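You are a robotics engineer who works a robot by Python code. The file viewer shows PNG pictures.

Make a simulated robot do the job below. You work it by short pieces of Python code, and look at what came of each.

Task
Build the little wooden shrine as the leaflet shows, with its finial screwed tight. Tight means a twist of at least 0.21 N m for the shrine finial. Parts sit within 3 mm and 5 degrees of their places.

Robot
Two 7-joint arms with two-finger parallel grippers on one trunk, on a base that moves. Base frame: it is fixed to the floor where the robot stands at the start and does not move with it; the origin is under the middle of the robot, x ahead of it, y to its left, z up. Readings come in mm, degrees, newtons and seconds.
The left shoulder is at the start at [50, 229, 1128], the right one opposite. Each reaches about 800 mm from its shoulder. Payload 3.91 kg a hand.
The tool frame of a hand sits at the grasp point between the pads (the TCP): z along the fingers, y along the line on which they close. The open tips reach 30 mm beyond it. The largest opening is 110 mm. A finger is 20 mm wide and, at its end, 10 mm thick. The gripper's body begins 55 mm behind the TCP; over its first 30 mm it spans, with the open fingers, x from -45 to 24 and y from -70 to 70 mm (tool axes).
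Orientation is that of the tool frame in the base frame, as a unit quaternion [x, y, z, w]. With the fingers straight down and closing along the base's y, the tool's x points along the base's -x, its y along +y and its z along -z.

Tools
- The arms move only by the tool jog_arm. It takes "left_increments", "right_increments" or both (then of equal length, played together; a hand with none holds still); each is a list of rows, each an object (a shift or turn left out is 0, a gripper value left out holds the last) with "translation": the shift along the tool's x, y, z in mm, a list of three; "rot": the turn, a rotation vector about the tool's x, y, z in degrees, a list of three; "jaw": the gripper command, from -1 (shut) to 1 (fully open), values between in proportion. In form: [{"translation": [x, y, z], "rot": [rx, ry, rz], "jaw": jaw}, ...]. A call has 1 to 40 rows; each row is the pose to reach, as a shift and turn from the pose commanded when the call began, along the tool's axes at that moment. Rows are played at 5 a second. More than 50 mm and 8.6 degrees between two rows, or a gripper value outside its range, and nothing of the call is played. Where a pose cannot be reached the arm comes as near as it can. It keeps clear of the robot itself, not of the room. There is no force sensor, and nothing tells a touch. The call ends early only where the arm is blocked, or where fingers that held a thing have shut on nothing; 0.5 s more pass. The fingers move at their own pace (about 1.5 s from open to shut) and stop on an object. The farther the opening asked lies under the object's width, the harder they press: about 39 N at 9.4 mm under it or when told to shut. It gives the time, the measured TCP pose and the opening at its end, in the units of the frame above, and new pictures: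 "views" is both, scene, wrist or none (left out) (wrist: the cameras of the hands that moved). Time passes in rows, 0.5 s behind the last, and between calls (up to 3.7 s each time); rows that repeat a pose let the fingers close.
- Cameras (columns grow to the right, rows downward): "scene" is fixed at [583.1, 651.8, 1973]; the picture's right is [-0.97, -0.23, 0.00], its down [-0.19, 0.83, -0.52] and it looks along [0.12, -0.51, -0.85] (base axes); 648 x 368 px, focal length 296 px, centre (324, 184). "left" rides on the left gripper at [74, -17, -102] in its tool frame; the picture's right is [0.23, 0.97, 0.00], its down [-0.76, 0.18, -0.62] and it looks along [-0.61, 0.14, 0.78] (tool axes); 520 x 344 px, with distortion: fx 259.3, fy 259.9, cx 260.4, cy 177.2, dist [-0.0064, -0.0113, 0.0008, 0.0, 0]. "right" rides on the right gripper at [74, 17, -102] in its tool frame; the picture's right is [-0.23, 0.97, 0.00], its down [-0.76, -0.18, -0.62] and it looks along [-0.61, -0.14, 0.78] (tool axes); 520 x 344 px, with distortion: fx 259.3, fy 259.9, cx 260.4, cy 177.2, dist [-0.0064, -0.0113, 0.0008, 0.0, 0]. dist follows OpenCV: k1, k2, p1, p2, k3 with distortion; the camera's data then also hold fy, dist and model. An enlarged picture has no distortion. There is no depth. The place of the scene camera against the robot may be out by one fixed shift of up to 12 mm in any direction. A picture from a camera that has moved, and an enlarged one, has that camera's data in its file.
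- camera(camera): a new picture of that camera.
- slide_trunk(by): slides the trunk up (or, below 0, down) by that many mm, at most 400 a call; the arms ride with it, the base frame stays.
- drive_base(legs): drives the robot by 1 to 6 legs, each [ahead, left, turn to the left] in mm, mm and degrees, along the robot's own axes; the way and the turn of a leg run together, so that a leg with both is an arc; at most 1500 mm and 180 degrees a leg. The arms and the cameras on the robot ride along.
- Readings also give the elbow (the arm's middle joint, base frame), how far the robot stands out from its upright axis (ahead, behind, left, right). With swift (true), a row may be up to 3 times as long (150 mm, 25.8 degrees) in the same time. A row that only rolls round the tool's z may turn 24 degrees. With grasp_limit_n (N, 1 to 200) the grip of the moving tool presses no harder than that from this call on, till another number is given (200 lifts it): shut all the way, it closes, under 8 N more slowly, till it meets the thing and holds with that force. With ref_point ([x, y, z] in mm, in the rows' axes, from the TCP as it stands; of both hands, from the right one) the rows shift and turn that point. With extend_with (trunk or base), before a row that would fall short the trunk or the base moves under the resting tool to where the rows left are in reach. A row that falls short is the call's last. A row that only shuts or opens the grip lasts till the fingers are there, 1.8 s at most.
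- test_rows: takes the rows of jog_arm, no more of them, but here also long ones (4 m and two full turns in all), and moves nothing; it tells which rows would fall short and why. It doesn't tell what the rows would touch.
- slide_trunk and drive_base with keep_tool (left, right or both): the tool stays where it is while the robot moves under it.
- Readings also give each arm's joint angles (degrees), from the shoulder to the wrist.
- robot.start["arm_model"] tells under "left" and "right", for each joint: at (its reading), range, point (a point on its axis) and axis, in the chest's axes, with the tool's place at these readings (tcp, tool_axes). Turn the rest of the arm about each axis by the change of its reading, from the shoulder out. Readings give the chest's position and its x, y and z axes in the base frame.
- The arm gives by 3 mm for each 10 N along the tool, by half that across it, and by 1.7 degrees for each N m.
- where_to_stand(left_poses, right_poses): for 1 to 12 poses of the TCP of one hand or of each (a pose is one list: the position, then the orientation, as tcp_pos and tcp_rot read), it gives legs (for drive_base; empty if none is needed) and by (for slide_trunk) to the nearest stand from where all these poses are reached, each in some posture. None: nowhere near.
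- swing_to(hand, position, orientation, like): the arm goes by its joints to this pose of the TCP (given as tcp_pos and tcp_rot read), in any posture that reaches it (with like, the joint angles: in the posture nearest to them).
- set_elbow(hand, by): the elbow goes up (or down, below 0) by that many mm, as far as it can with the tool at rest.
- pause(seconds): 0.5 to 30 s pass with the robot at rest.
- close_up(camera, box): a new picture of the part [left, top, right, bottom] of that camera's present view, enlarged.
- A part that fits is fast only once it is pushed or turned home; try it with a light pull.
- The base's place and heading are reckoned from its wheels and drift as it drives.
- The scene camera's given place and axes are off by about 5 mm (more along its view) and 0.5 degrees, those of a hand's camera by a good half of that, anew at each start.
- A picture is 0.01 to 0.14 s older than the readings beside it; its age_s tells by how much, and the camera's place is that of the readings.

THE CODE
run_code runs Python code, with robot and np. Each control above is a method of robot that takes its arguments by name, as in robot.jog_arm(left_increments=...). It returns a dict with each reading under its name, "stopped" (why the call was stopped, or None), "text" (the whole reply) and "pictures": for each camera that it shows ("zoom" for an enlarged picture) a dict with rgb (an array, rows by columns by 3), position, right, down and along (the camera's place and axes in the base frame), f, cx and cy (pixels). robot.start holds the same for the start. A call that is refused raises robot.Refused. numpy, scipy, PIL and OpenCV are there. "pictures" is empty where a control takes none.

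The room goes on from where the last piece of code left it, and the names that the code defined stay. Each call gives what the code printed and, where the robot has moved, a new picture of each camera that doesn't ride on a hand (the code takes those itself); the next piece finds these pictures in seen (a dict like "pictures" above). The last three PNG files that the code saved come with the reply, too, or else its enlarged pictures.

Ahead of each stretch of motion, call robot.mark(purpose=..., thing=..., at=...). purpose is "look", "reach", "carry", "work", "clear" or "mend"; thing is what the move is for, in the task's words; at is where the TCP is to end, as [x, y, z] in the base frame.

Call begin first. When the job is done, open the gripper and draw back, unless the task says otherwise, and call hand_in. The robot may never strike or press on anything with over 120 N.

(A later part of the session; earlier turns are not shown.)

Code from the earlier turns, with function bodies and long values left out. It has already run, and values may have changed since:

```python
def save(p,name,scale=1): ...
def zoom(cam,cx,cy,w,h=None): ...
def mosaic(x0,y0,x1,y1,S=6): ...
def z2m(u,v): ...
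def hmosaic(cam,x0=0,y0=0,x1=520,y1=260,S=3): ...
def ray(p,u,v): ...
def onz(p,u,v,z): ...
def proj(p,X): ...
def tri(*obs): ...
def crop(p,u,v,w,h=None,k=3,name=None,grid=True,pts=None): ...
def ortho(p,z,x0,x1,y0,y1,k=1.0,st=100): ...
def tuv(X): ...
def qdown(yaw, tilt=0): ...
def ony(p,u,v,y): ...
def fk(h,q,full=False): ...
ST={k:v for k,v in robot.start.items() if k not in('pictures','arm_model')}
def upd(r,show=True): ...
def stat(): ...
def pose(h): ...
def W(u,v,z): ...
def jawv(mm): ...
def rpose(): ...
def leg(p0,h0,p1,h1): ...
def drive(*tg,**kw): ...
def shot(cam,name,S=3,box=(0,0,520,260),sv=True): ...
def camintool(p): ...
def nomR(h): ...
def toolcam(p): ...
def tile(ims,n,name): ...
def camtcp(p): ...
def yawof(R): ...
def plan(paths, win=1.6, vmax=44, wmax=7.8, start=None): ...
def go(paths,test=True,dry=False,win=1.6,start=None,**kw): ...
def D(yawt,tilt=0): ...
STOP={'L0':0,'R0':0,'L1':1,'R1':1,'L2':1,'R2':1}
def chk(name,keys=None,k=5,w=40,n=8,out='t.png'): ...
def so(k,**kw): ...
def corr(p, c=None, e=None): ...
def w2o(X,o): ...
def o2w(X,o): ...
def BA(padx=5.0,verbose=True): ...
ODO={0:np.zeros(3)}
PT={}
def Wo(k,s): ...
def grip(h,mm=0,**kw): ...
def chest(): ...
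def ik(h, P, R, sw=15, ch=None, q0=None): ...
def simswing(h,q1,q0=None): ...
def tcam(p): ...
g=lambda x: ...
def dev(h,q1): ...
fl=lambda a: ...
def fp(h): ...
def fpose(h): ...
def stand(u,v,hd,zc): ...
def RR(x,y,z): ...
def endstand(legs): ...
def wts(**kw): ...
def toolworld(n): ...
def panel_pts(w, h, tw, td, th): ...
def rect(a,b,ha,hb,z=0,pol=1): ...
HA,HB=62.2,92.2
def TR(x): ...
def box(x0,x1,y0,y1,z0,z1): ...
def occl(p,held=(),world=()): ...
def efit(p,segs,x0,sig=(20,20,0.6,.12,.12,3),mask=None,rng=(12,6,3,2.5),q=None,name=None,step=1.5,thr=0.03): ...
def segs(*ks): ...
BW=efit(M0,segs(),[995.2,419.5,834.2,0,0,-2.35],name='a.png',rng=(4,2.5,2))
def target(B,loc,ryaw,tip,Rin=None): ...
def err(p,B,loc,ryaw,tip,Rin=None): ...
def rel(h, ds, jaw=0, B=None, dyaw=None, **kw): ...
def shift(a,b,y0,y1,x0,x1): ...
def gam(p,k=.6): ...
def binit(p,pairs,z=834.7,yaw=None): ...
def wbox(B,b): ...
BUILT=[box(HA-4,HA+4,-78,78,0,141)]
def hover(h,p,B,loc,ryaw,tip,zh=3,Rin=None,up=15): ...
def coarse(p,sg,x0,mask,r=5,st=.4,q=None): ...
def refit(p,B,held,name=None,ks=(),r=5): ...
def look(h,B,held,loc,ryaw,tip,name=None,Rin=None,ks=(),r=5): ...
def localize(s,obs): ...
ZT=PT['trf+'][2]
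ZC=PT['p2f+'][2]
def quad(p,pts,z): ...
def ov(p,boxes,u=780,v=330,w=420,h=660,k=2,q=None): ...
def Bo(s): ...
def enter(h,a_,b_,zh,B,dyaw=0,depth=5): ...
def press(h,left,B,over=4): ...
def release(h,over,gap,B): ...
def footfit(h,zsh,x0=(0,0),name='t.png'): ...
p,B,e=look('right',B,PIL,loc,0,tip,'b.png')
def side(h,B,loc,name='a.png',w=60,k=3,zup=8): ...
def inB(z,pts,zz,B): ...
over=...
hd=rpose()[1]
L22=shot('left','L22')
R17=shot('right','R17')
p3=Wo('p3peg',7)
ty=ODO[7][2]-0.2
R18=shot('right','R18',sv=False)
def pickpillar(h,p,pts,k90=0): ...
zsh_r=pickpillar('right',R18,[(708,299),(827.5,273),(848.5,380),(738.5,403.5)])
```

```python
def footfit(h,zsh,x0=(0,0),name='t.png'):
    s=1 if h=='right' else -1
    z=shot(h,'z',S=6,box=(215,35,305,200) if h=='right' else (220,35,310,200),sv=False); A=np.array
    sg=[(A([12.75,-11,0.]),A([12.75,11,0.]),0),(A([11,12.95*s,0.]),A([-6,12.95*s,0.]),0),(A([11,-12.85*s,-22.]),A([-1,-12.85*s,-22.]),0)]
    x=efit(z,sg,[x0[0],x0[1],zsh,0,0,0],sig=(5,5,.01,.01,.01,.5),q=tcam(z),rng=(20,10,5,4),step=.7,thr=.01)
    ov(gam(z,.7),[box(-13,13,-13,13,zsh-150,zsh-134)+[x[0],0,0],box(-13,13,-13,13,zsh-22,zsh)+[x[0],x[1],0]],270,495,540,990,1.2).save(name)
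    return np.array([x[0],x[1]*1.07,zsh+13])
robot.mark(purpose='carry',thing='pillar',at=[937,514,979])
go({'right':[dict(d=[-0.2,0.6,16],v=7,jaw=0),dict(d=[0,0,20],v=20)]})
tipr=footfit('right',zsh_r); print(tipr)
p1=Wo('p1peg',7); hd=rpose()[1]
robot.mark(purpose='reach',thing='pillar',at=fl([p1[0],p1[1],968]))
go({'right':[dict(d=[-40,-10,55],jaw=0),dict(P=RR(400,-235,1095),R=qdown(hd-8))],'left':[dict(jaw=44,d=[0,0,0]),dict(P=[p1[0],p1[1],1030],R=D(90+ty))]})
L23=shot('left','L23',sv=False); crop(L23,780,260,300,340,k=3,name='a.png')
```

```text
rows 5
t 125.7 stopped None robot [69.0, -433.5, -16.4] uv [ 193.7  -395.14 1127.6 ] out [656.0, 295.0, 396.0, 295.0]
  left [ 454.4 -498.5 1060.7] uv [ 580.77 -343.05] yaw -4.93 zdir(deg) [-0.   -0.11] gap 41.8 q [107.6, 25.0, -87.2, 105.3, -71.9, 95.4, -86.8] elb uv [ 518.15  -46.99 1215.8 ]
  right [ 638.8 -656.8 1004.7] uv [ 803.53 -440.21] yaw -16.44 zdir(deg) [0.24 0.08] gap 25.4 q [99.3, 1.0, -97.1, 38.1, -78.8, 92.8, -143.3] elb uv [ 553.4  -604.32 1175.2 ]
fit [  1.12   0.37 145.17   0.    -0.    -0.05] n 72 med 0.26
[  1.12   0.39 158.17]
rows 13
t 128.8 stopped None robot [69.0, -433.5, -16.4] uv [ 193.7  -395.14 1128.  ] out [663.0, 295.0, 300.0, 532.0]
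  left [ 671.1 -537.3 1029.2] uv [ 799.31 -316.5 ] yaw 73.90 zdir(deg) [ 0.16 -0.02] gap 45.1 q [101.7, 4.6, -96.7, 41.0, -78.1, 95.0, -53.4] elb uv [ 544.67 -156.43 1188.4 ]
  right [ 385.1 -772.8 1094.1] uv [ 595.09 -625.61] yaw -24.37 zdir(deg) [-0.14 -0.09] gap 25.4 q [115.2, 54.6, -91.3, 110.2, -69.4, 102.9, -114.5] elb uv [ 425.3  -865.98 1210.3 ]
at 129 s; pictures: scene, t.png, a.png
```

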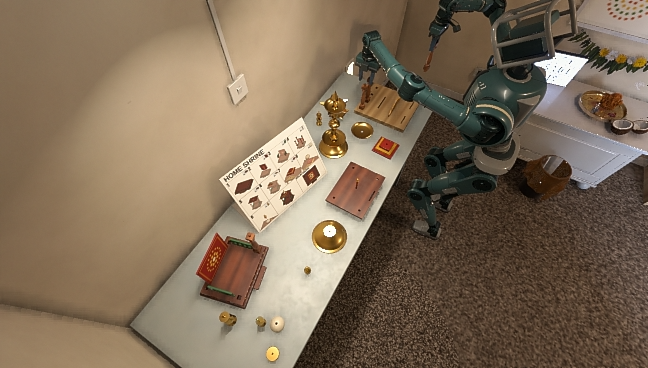

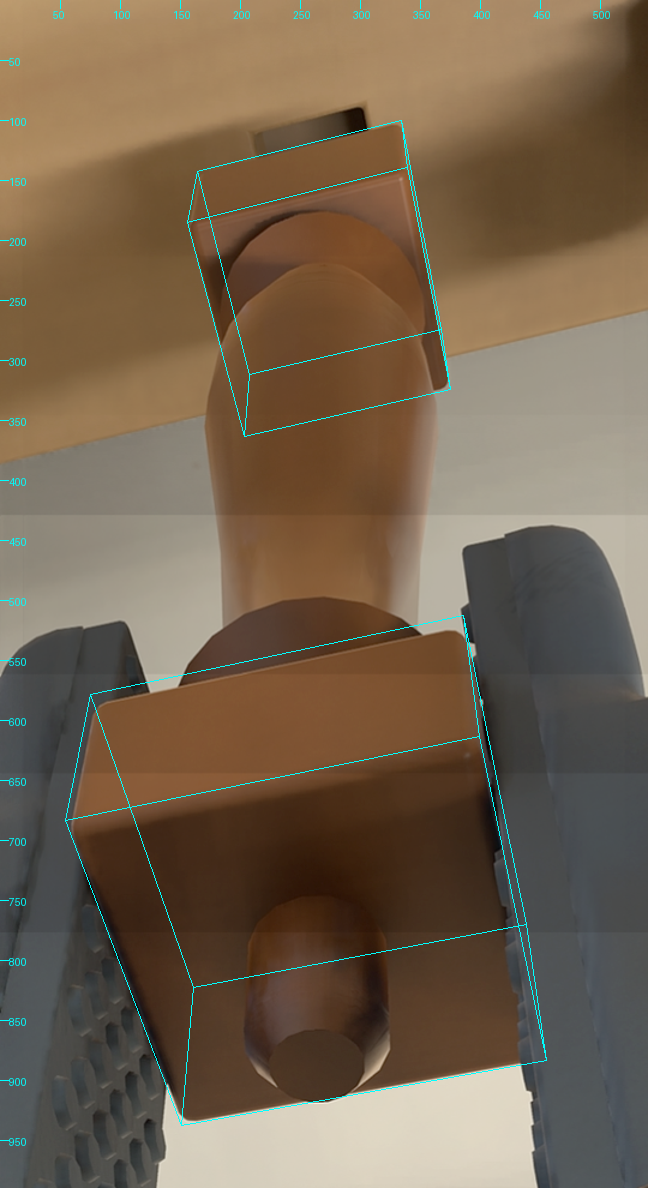

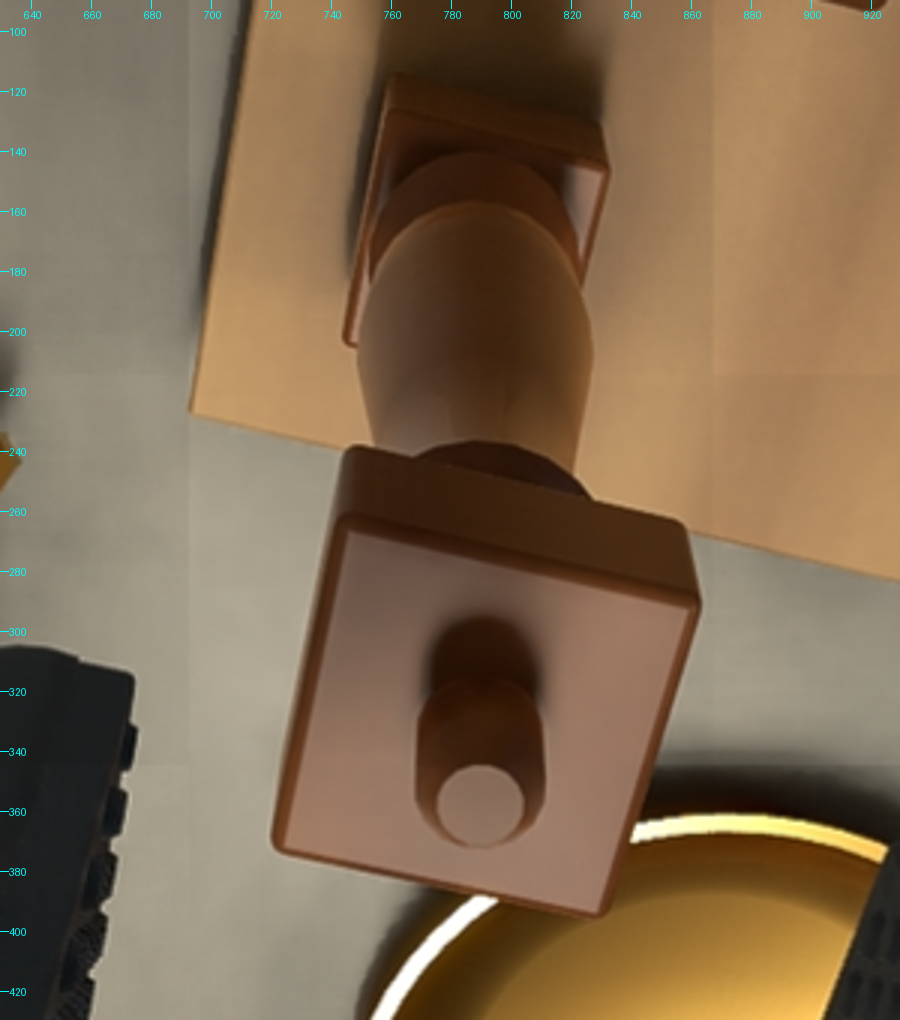

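```python
zsh_l=pickpillar('left',L23,[(741.5,261.5),(864,289),(831,396.5),(718.5,373)],90)
if zsh_l:
    robot.mark(purpose='carry',thing='pillar',at=[1054,325,979])
    go({'left':[dict(d=[0,0,16],v=7,jaw=0),dict(d=[0,0,20],v=20)]})
    tipl=footfit('left',zsh_l,name='t2.png'); print(tipl)
```

```text
centre [ 801.2  -315.9   973.02] sides [25.65 25.5  25.75 25.36] yaw -16.050714489656528
rows 5
t 130.1 stopped None robot [69.0, -433.6, -16.4] uv [ 193.7  -395.14 1128.  ] out [663.0, 295.0, 312.0, 532.0]
  left [ 672.9 -537.1  968.9] uv [ 800.97 -315.78] yaw 73.74 zdir(deg) [ 0.16 -0.02] gap 45.1 q [96.4, 6.5, -98.3, 45.3, -80.4, 89.0, -51.4] elb uv [ 550.34 -142.55 1157.5 ]
  right [ 386.3 -774.1 1093.4] uv [ 596.62 -626.5 ] yaw -24.37 zdir(deg) [-0.14 -0.09] gap 25.4 q [115.1, 54.5, -91.3, 110.1, -69.5, 102.8, -114.5] elb uv [ 423.73 -861.55 1209.9 ]
left P [ 672.59 -537.07  968.67] uv [ 800.67 -315.84] yaw 73.77 tilt [ 0.17 -0.05]
fit [  0.26   0.35 145.71   0.     0.    -0.07] n 72 med 0.23
left P [ 673.1  -536.67  968.34] uv [ 801.04 -315.31] yaw 74.24 tilt [ 0.22 -0.03]
gap 25.1 zsh 145.54246908064374
rows 5
t 132.8 stopped None robot [69.0, -433.6, -16.4] uv [ 193.79 -395.11 1128.  ] out [663.0, 295.0, 307.0, 532.0]
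  left [ 673.7 -535.6 1005.1] uv [ 801.3  -314.11] yaw 74.22 zdir(deg) [ 0.23 -0.11] gap 25.1 q [99.5, 5.7, -97.1, 43.4, -79.3, 92.6, -51.9] elb uv [ 550.45 -150.05 1181.6 ]
  right [ 386.3 -774.  1093.4] uv [ 596.59 -626.4 ] yaw -24.37 zdir(deg) [-0.14 -0.09] gap 25.4 q [115.1, 54.5, -91.3, 110.1, -69.5, 102.8, -114.5] elb uv [ 423.73 -861.55 1209.9 ]
fit [  0.41   1.   145.54  -0.    -0.    -0.07] n 72 med 0.18
[  0.41   1.07 158.54]
at 133 s; pictures: scene, t.png, t2.png
```

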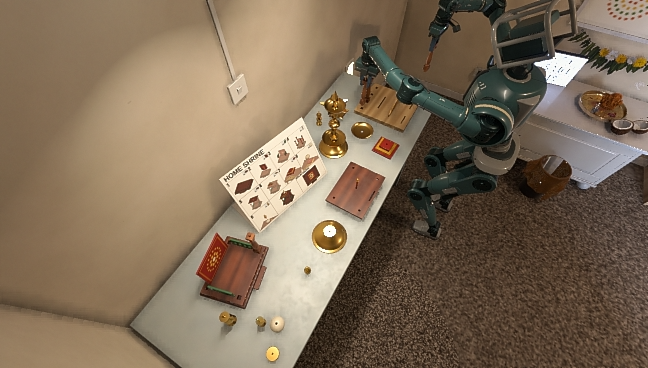

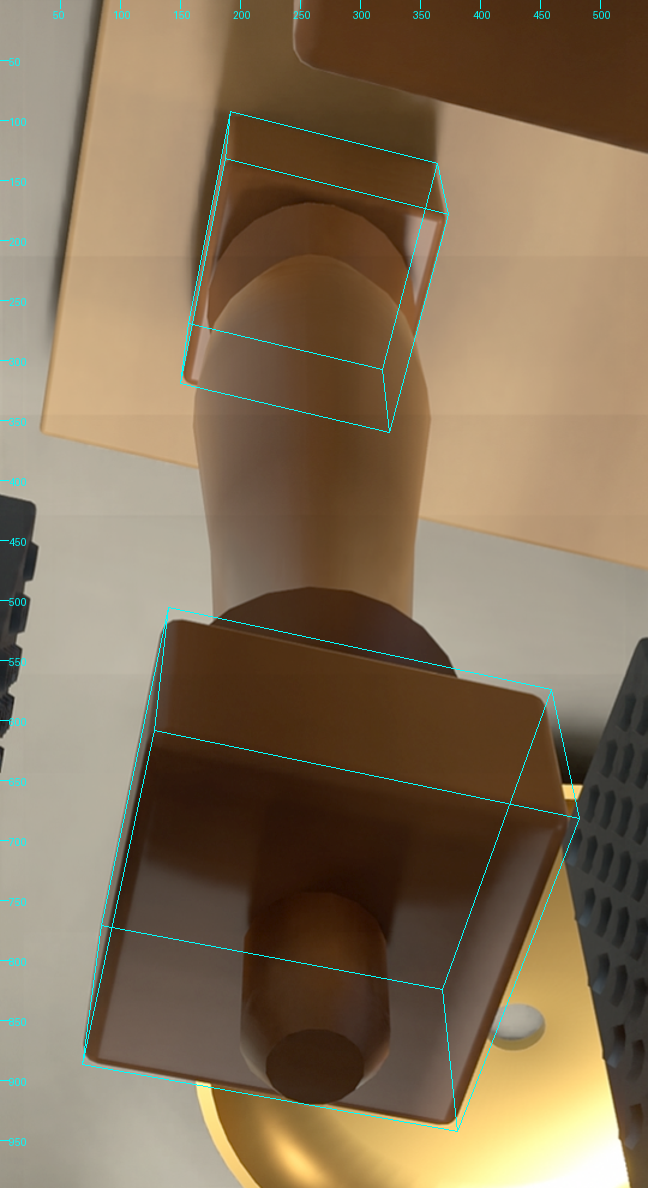

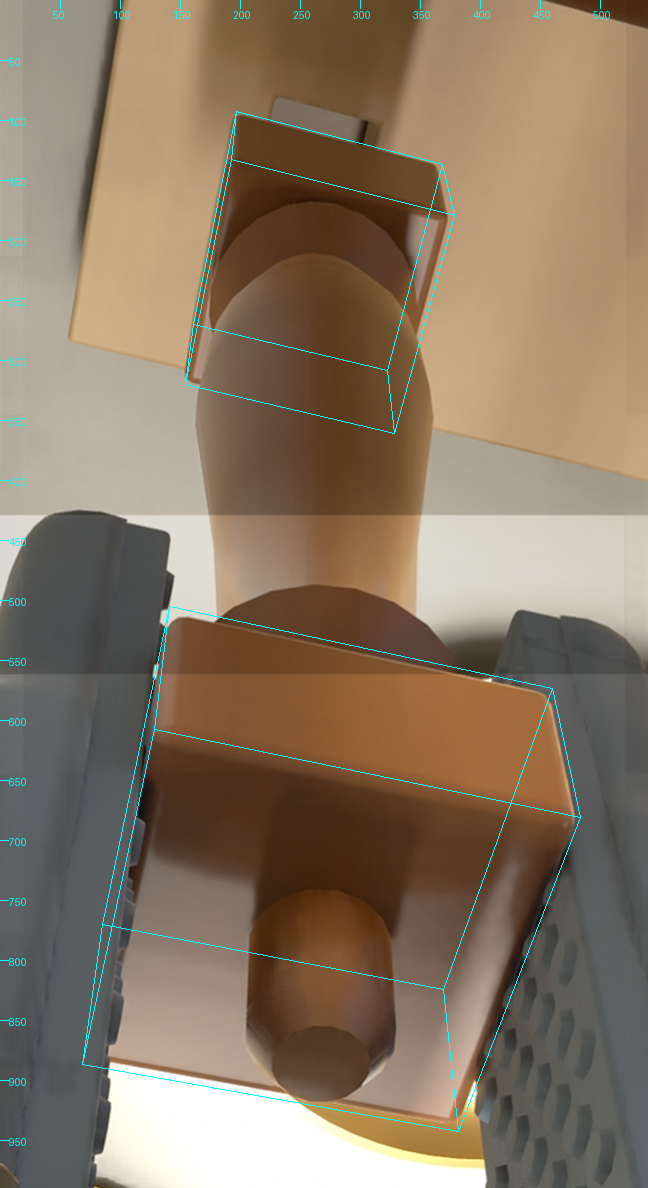

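```python
hd=rpose()[1]
r=go({'left':[dict(d=[-40,15,55],jaw=0),dict(P=RR(395,40,1095),R=qdown(hd+120))]})
if r:
    drive((188,450,-28))
    L24=shot('left','L24'); STOP.update(L24=8)
```

```text
rows 7
t 134.7 stopped None robot [69.0, -433.6, -16.4] uv [ 193.82 -395.2  1127.9 ] out [471.0, 295.0, 383.0, 532.0]
  left [ 458.3 -509.7 1096.1] uv [ 587.79 -352.61] yaw 103.56 zdir(deg) [-0.11  0.23] gap 25.1 q [117.1, 22.3, -93.0, 99.7, -63.9, 93.2, 17.5] elb uv [ 504.69  -65.14 1259.9 ]
  right [ 386.3 -774.2 1093.3] uv [ 596.65 -626.6 ] yaw -24.37 zdir(deg) [-0.14 -0.09] gap 25.4 q [115.1, 54.5, -91.3, 110.1, -69.5, 102.8, -114.5] elb uv [ 427.04 -862.1  1210.1 ]
legs [[-208.03  828.33  -28.59]]
t 142.3 stopped None robot [308.0, 378.2, -44.9] uv [ 185.4   453.77 1127.2 ] out [472.0, 295.0, 382.0, 532.0]
  left [ 620.6  132.5 1095.4] uv [554.31 308.93] yaw 75.37 zdir(deg) [0.02 0.16] gap 25.1 q [117.1, 22.3, -93.0, 99.7, -64.0, 93.2, 17.4] elb uv [ 615.22  602.68 1262.9 ]
  right [ 431.5  -67.3 1093.3] uv [432.24  62.4 ] yaw -52.36 zdir(deg) [-0.05 -0.1 ] gap 25.4 q [115.1, 54.5, -91.3, 110.1, -69.5, 102.8, -114.5] elb uv [ 169.2   -66.85 1211.5 ]
at 142 s; pictures: scene, L24.png
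```

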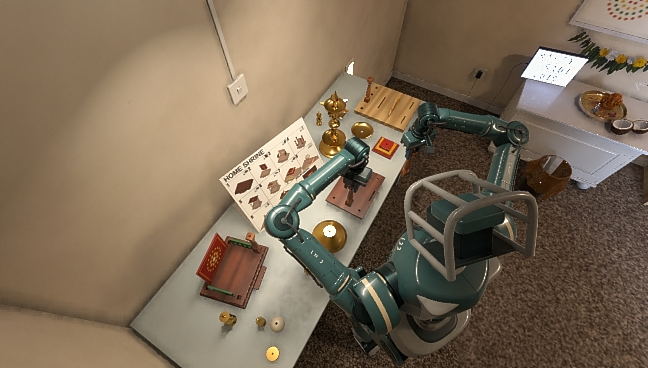

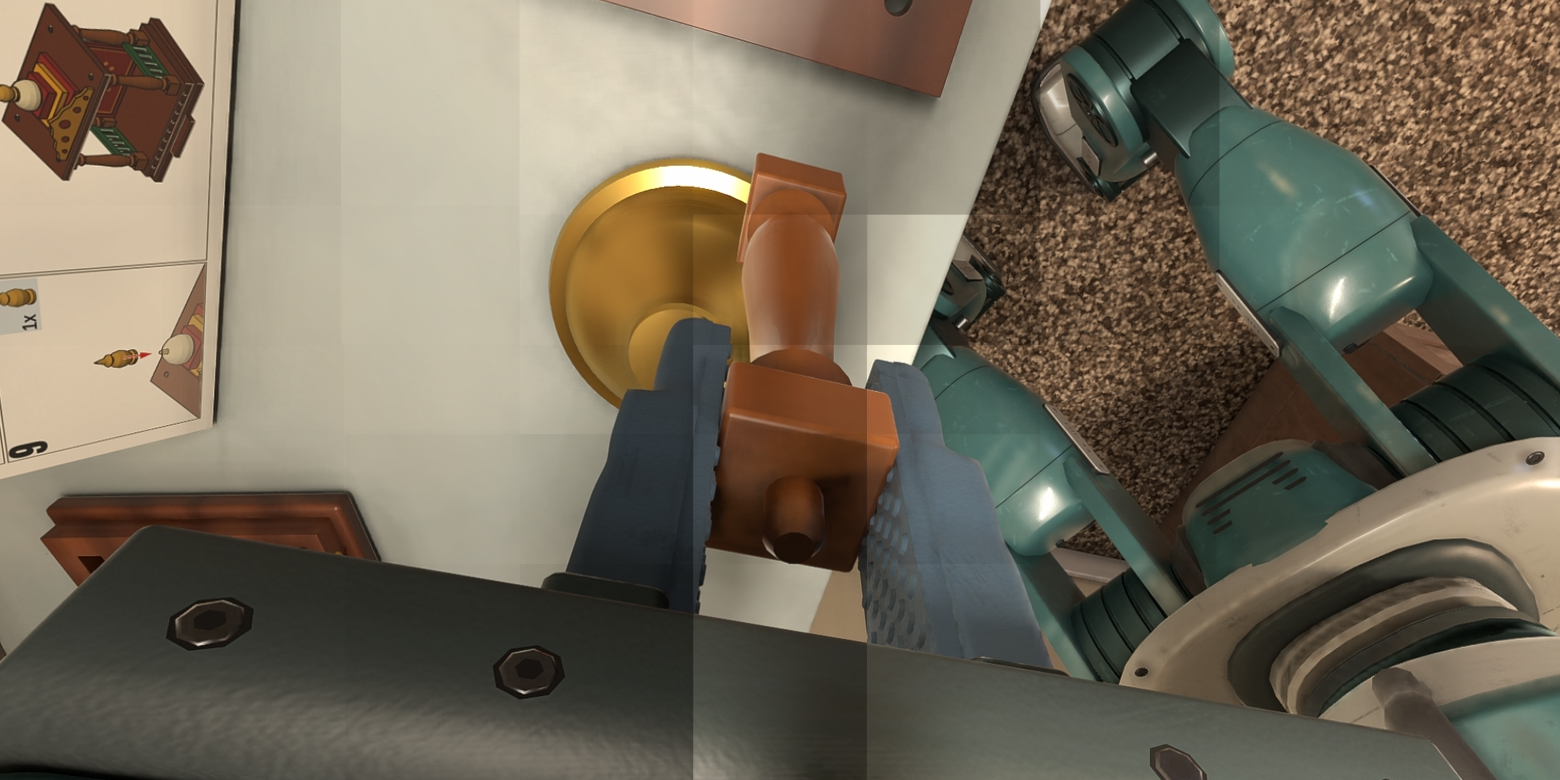

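```python
t,Rb=TR(BW)
for k,a in (('Cb-',(84,-114,0)),('Cf-',(-84,-114,0)),('Cf+',(-84,114,0)),('Cb+',(84,114,0)),('hb-c',(HA+7.6,-HB-7.6,0))): PT[k]=t+Rb.apply(a)
localize(8,[(L24,'rcf+',(940,98)),(L24,'Cb-',(41,538)),(L24,'hb-c',(77,556))]); B=Bo(8); print(B)
def SB(B,a): t,Rb=TR([*B[:3],0,0,B[5]]); return t+Rb.apply(a)
loc=np.array([HA,-HB,0]); tip=tipl
P,R=target(B,loc+[8,-25,45],90,tip); Pm,_=target(B,[-45,-175,95],90,tip); print(tuv(Pm),tuv(P),ik('left',target(B,loc,90,tip)[0],R,10))
robot.mark(purpose='carry',thing='pillar',at=fl(SB(B,loc+[0,0,zsh_l])))
go({'left':[dict(P=Pm,R=R,jaw=0),dict(P=P,v=36)]})
PIL=[box(-13,13,-13,13,-6,zsh_l)]
p,B,e=look('left',B,PIL,loc,90,tip,'b.png'); save(p,'a.png')
```

```text
odo [19.47 29.46  2.03] res [ 1.1 -0.3 -1.4  1.4 -0.3  1. ]
[992.48 460.13 834.12   0.     0.    -0.35]
[ 821.75  551.49 1087.66] [ 915.43  640.   1037.66] (array([ 105.88,   53.93, -109.71,   50.51,  -78.57,   90.74,  -50.8 ]), np.float64(568.700317541972), array([ 811.47,  543.74, 1174.8 ]))
rows 14
t 145.6 stopped None robot [308.0, 378.3, -44.9] uv [ 186.29  453.94 1127.1 ] out [649.0, 295.0, 557.0, 532.0]
  left [1061.2  345.5 1037.6] uv [912.92 641.94] yaw 89.84 zdir(deg) [-0.24 -0.08] gap 25.1 q [105.8, 47.1, -102.4, 40.3, -82.4, 97.8, -53.1] elb uv [ 627.45  724.96 1183.8 ]
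  right [ 432.4  -67.5 1094.1] uv [433.15  62.48] yaw -52.36 zdir(deg) [-0.05 -0.1 ] gap 25.4 q [115.2, 54.5, -91.3, 110.0, -69.5, 102.9, -114.5] elb uv [ 171.93  -66.54 1209.3 ]
fit [991.24 459.45 835.07   0.     0.01  -0.27] n 46 med 0.05
tip error (a,b,z) [  7.69 -22.69  44.11] yaw err 0.11 tilt [-0.14 -0.02]
at 146 s; pictures: scene, b.png, a.png
```

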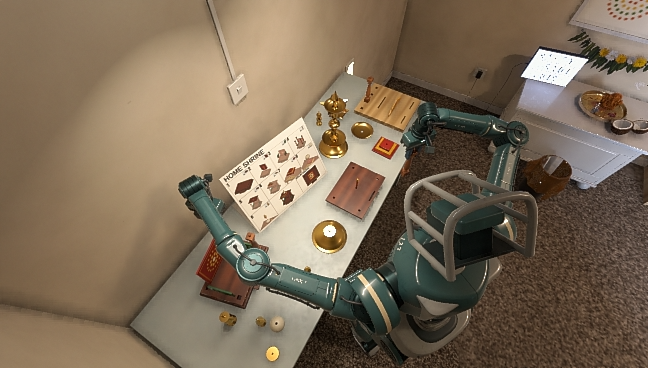

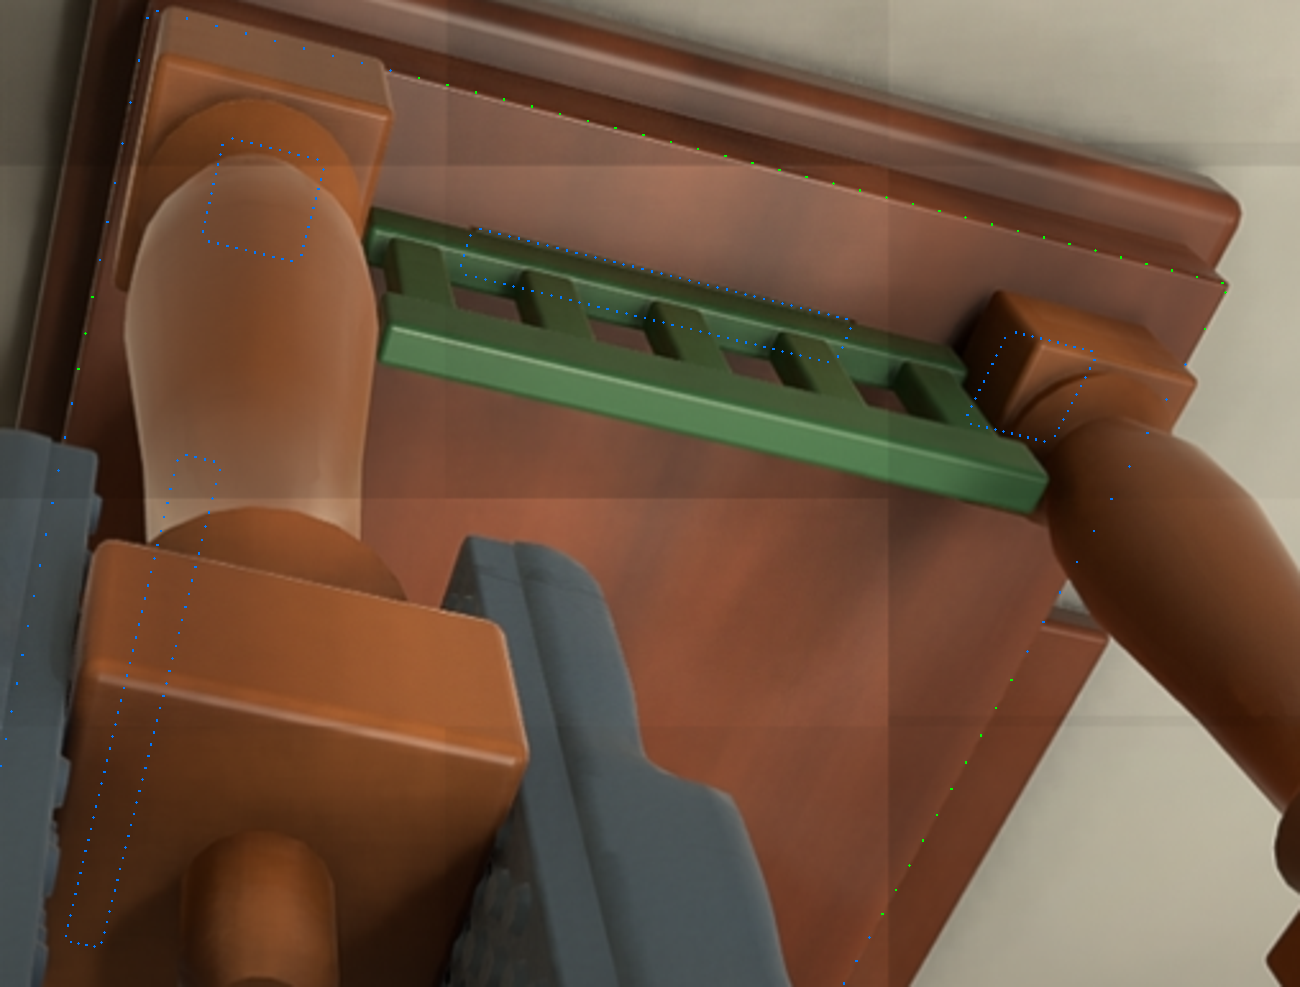

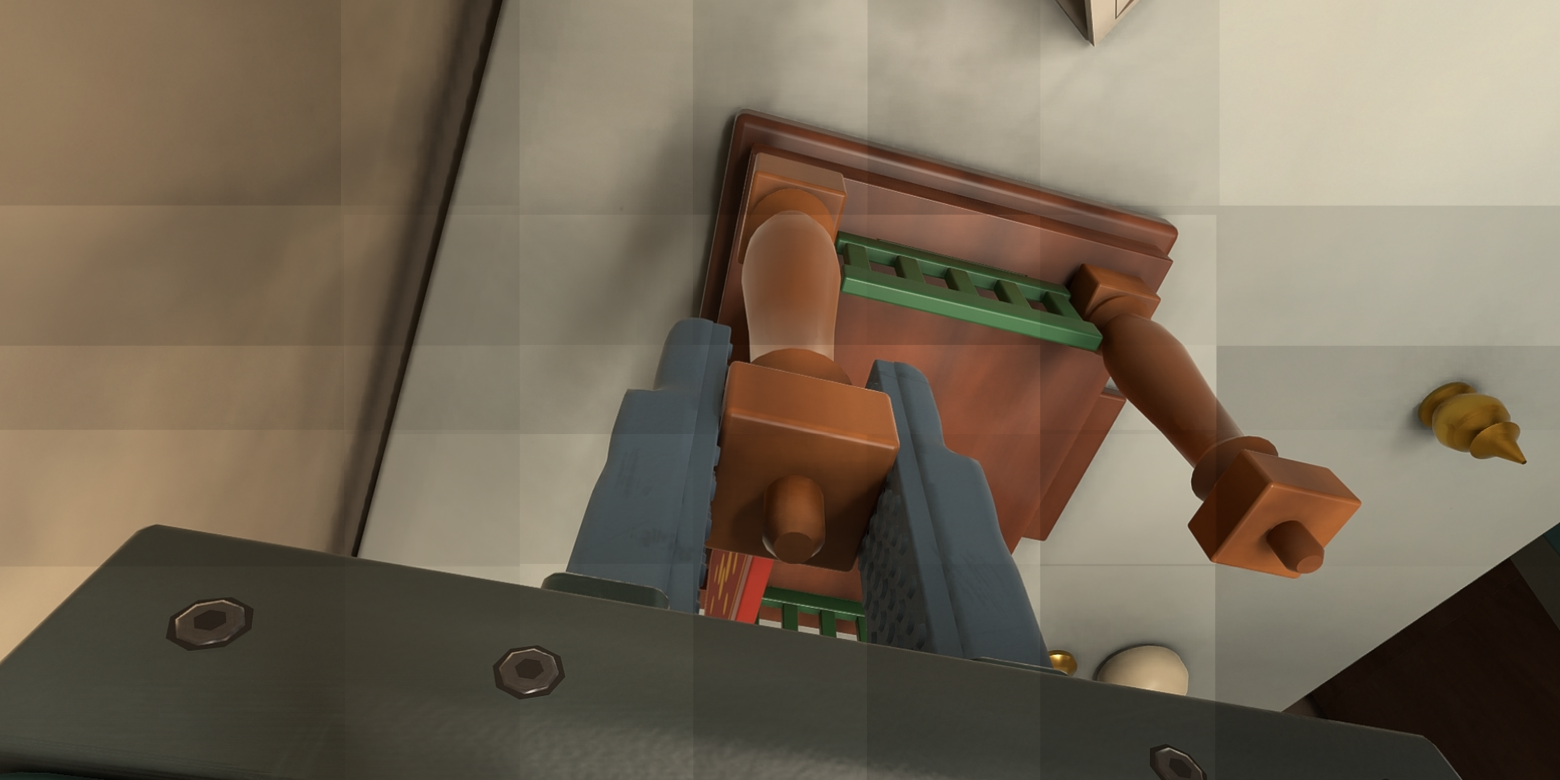

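```python
def refit(p,B,held,name=None,ks=(),r=5):
    B=B.copy(); B[3:5]=0; B[2]=834.7; m=occl(p,held,[wbox(B,b) for b in BUILT])
    if r: B=coarse(p,segs(*ks),B,m,r=r,st=.4 if r<8 else .8); m=occl(p,held,[wbox(B,b) for b in BUILT])
    return efit(p,segs(*ks),B,sig=(20,20,1.0,.12,.12,3),mask=m,name=name,rng=(6,3,2.5) if r else (9,5,3,2.5))
hover('left',p,B,loc+[2,-2,0],90,tip,zh=4,up=12)
p,B,e=look('left',B,PIL,loc,90,tip,'b.png',r=0)
zs=side('scene',B,loc,k=3)
```

```text
rows 4
t 146.9 stopped None robot [308.0, 378.3, -44.9] uv [ 186.26  454.03 1127.1 ] out [632.0, 295.0, 567.0, 532.0]
  left [1056.9  364.3  997.7] uv [903.29 658.65] yaw 89.43 zdir(deg) [-0.   -0.16] gap 25.1 q [102.9, 53.5, -102.5, 49.3, -82.8, 93.4, -50.9] elb uv [ 621.75  754.07 1170.4 ]
  right [ 432.4  -67.5 1094.1] uv [433.15  62.48] yaw -52.36 zdir(deg) [-0.05 -0.1 ] gap 25.4 q [115.2, 54.5, -91.3, 110.0, -69.5, 102.9, -114.5] elb uv [ 172.55  -66.87 1210.8 ]
fit [990.1  459.13 835.46   0.     0.02  -0.21] n 64 med 0.03
tip error (a,b,z) [ 2.84 -3.27  4.63] yaw err -0.34 tilt [-0.07 -0.01]
at 224.9602214114069 251.54021995908968
at 147 s; pictures: scene, b.png, a.png
```

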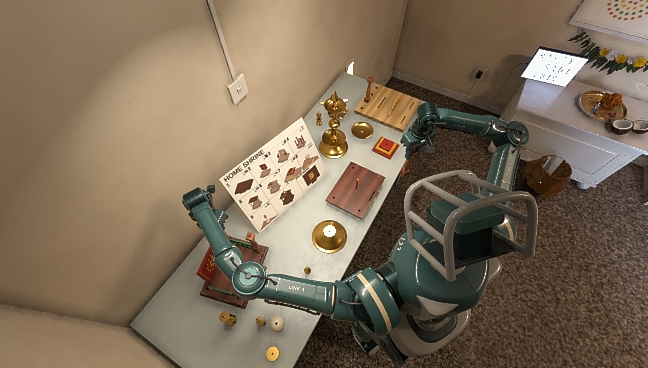

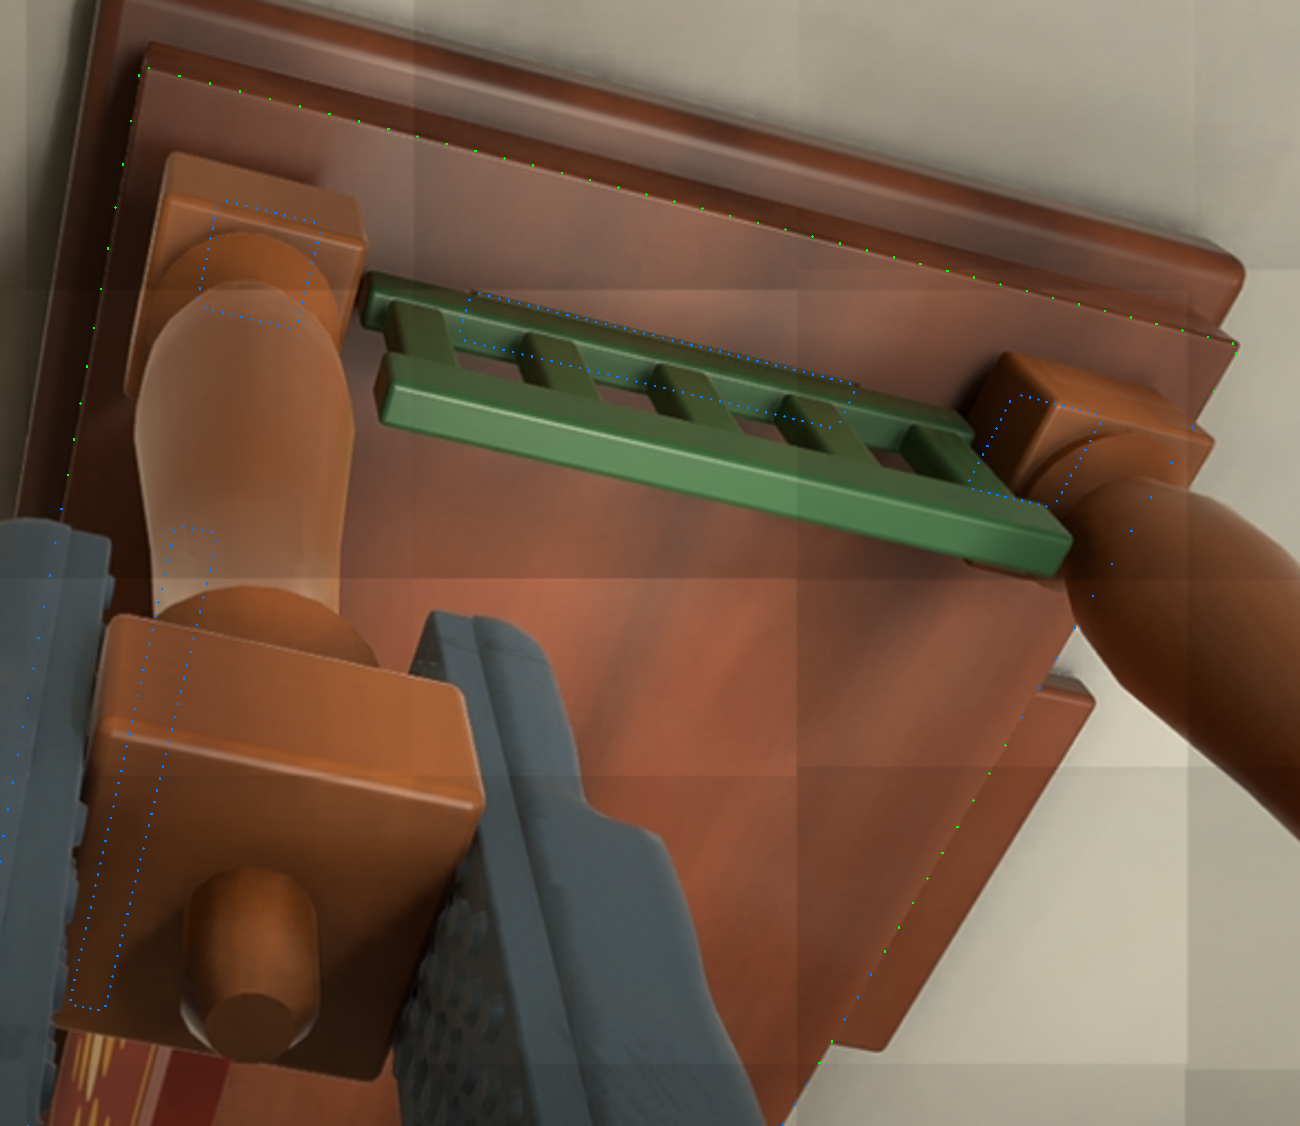

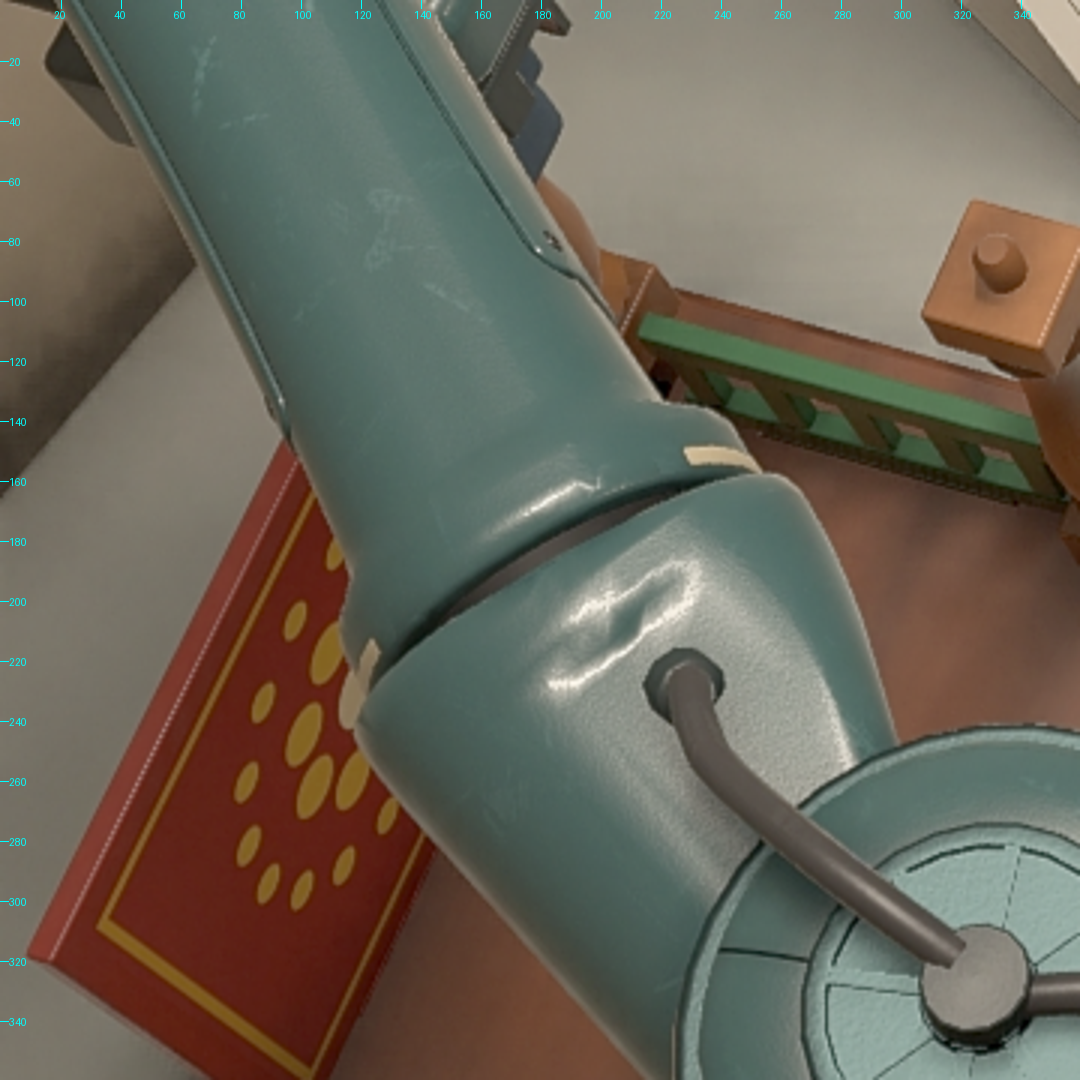

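```python
zz=shot('left','z',S=6,box=(240,30,415,110),sv=False); zg=gam(zz,.55)
mp=[proj(corr(zz),SB(B,a)) for a in [(84,-114,0),(30.8,-HB-3.6,0),(-30.8,-HB-3.6,0),(-84,-114,0)]]
tile([crop(zg,*m,90,k=7,pts=[m]) for m in mp],2,'t.png'); print(mp)
tip2=footfit('left',zsh_l,name='t2.png'); print(tip2)
```

```text
[array([47.94, 46.77]), array([346.27, 249.46]), array([695.01, 333.88]), array([1039.44,  298.53])]
fit [  0.61   0.54 145.54   0.     0.     0.12] n 72 med 0.25
[  0.61   0.57 158.54]
at 147 s; pictures: t.png, t2.png
```

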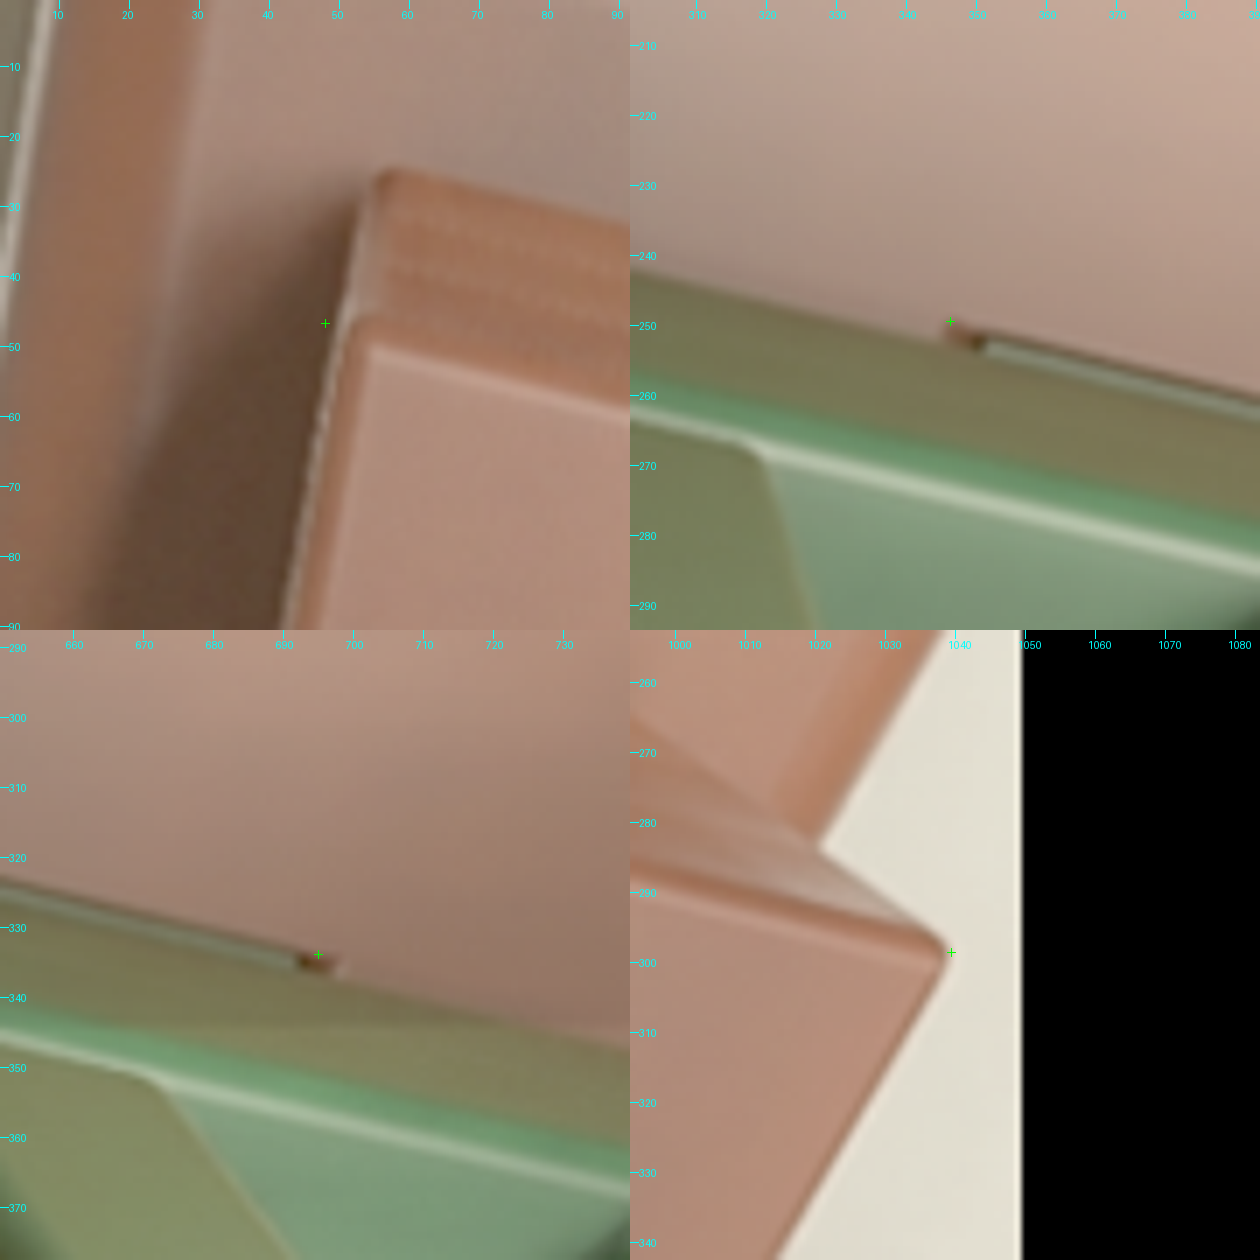

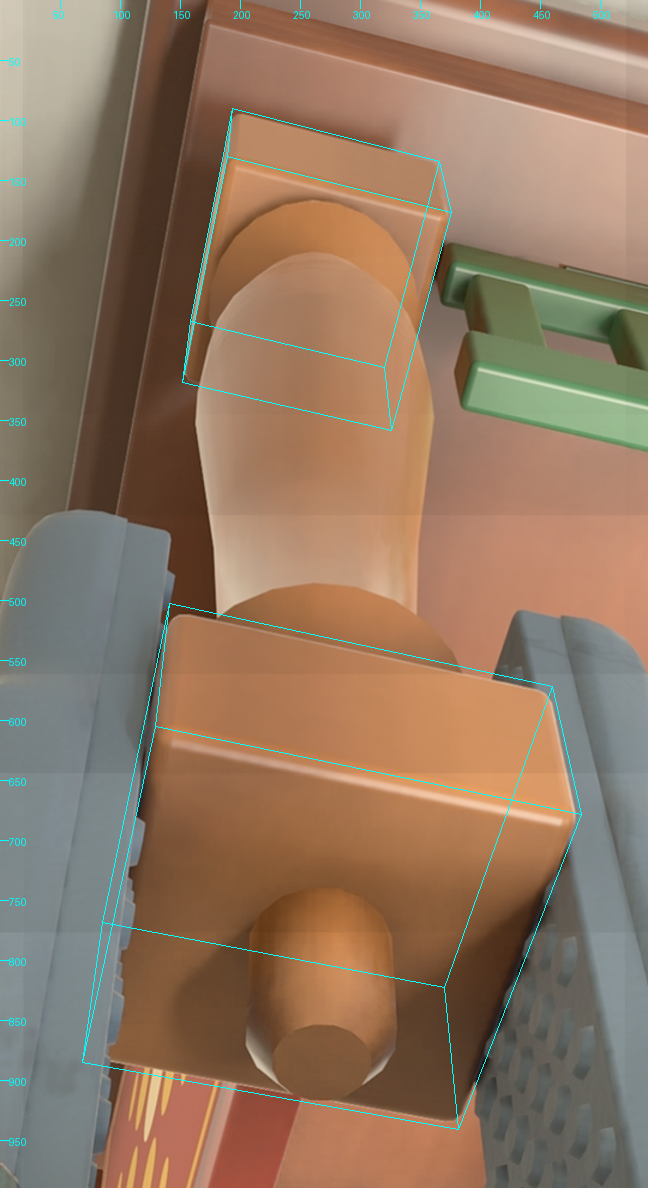

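```python
tip=np.array([0.6,0.8,zsh_l+13])
rel('left',[(-1.6,1.6,-1,.15),(-3.2,3.3,-2.2,.3)],B=B)
p,B,e=look('left',B,PIL,loc,90,tip,'b.png',r=0)
e=e+[.15,.15,0]
if np.abs(e[:2]).max()<1.6:
    P1,lag=enter('left',-e[0],-e[1],e[2],B)
    if lag<2:
        robot.mark(purpose='work',thing='pillar',at=fl(P1-[0,0,8]))
        P2,over=press('left',P1[2]-zsh_l-834.8,B); print('shoulder z',P2[2]-zsh_l)
    p,B,e=look('left',B,PIL,loc,90,tip,'b.png',r=0)
```

```text
t 147.7 stopped None gap 25.1
left P [1054.01  367.71  995.5 ] uv [899.53 661.06] yaw 89.89 tilt [-0.03 -0.08]
fit [991.44 459.79 835.03   0.     0.01  -0.34] n 65 med 0.01
tip error (a,b,z) [-0.05 -0.01  2.64] yaw err 0.18 tilt [ 0.   -0.08]
t 149.0 stopped None gap 25.1
left P [1053.86  366.83  986.29] uv [899.64 660.18] yaw 89.90 tilt [-0.05 -0.1 ]
lag -1.6
t 150.0 stopped None gap 25.1
left P [1053.94  367.41  980.99] uv [899.55 660.75] yaw 89.99 tilt [-0.17 -0.06]
went 5.3 over 4.6
shoulder z 835.4443262604723
fit [991.08 459.55 835.49  -0.     0.02  -0.19] n 61 med 0.02
tip error (a,b,z) [ -0.27  -0.48 -12.94] yaw err 0.17 tilt [-0.13 -0.05]
at 150 s; pictures: scene, b.png
```

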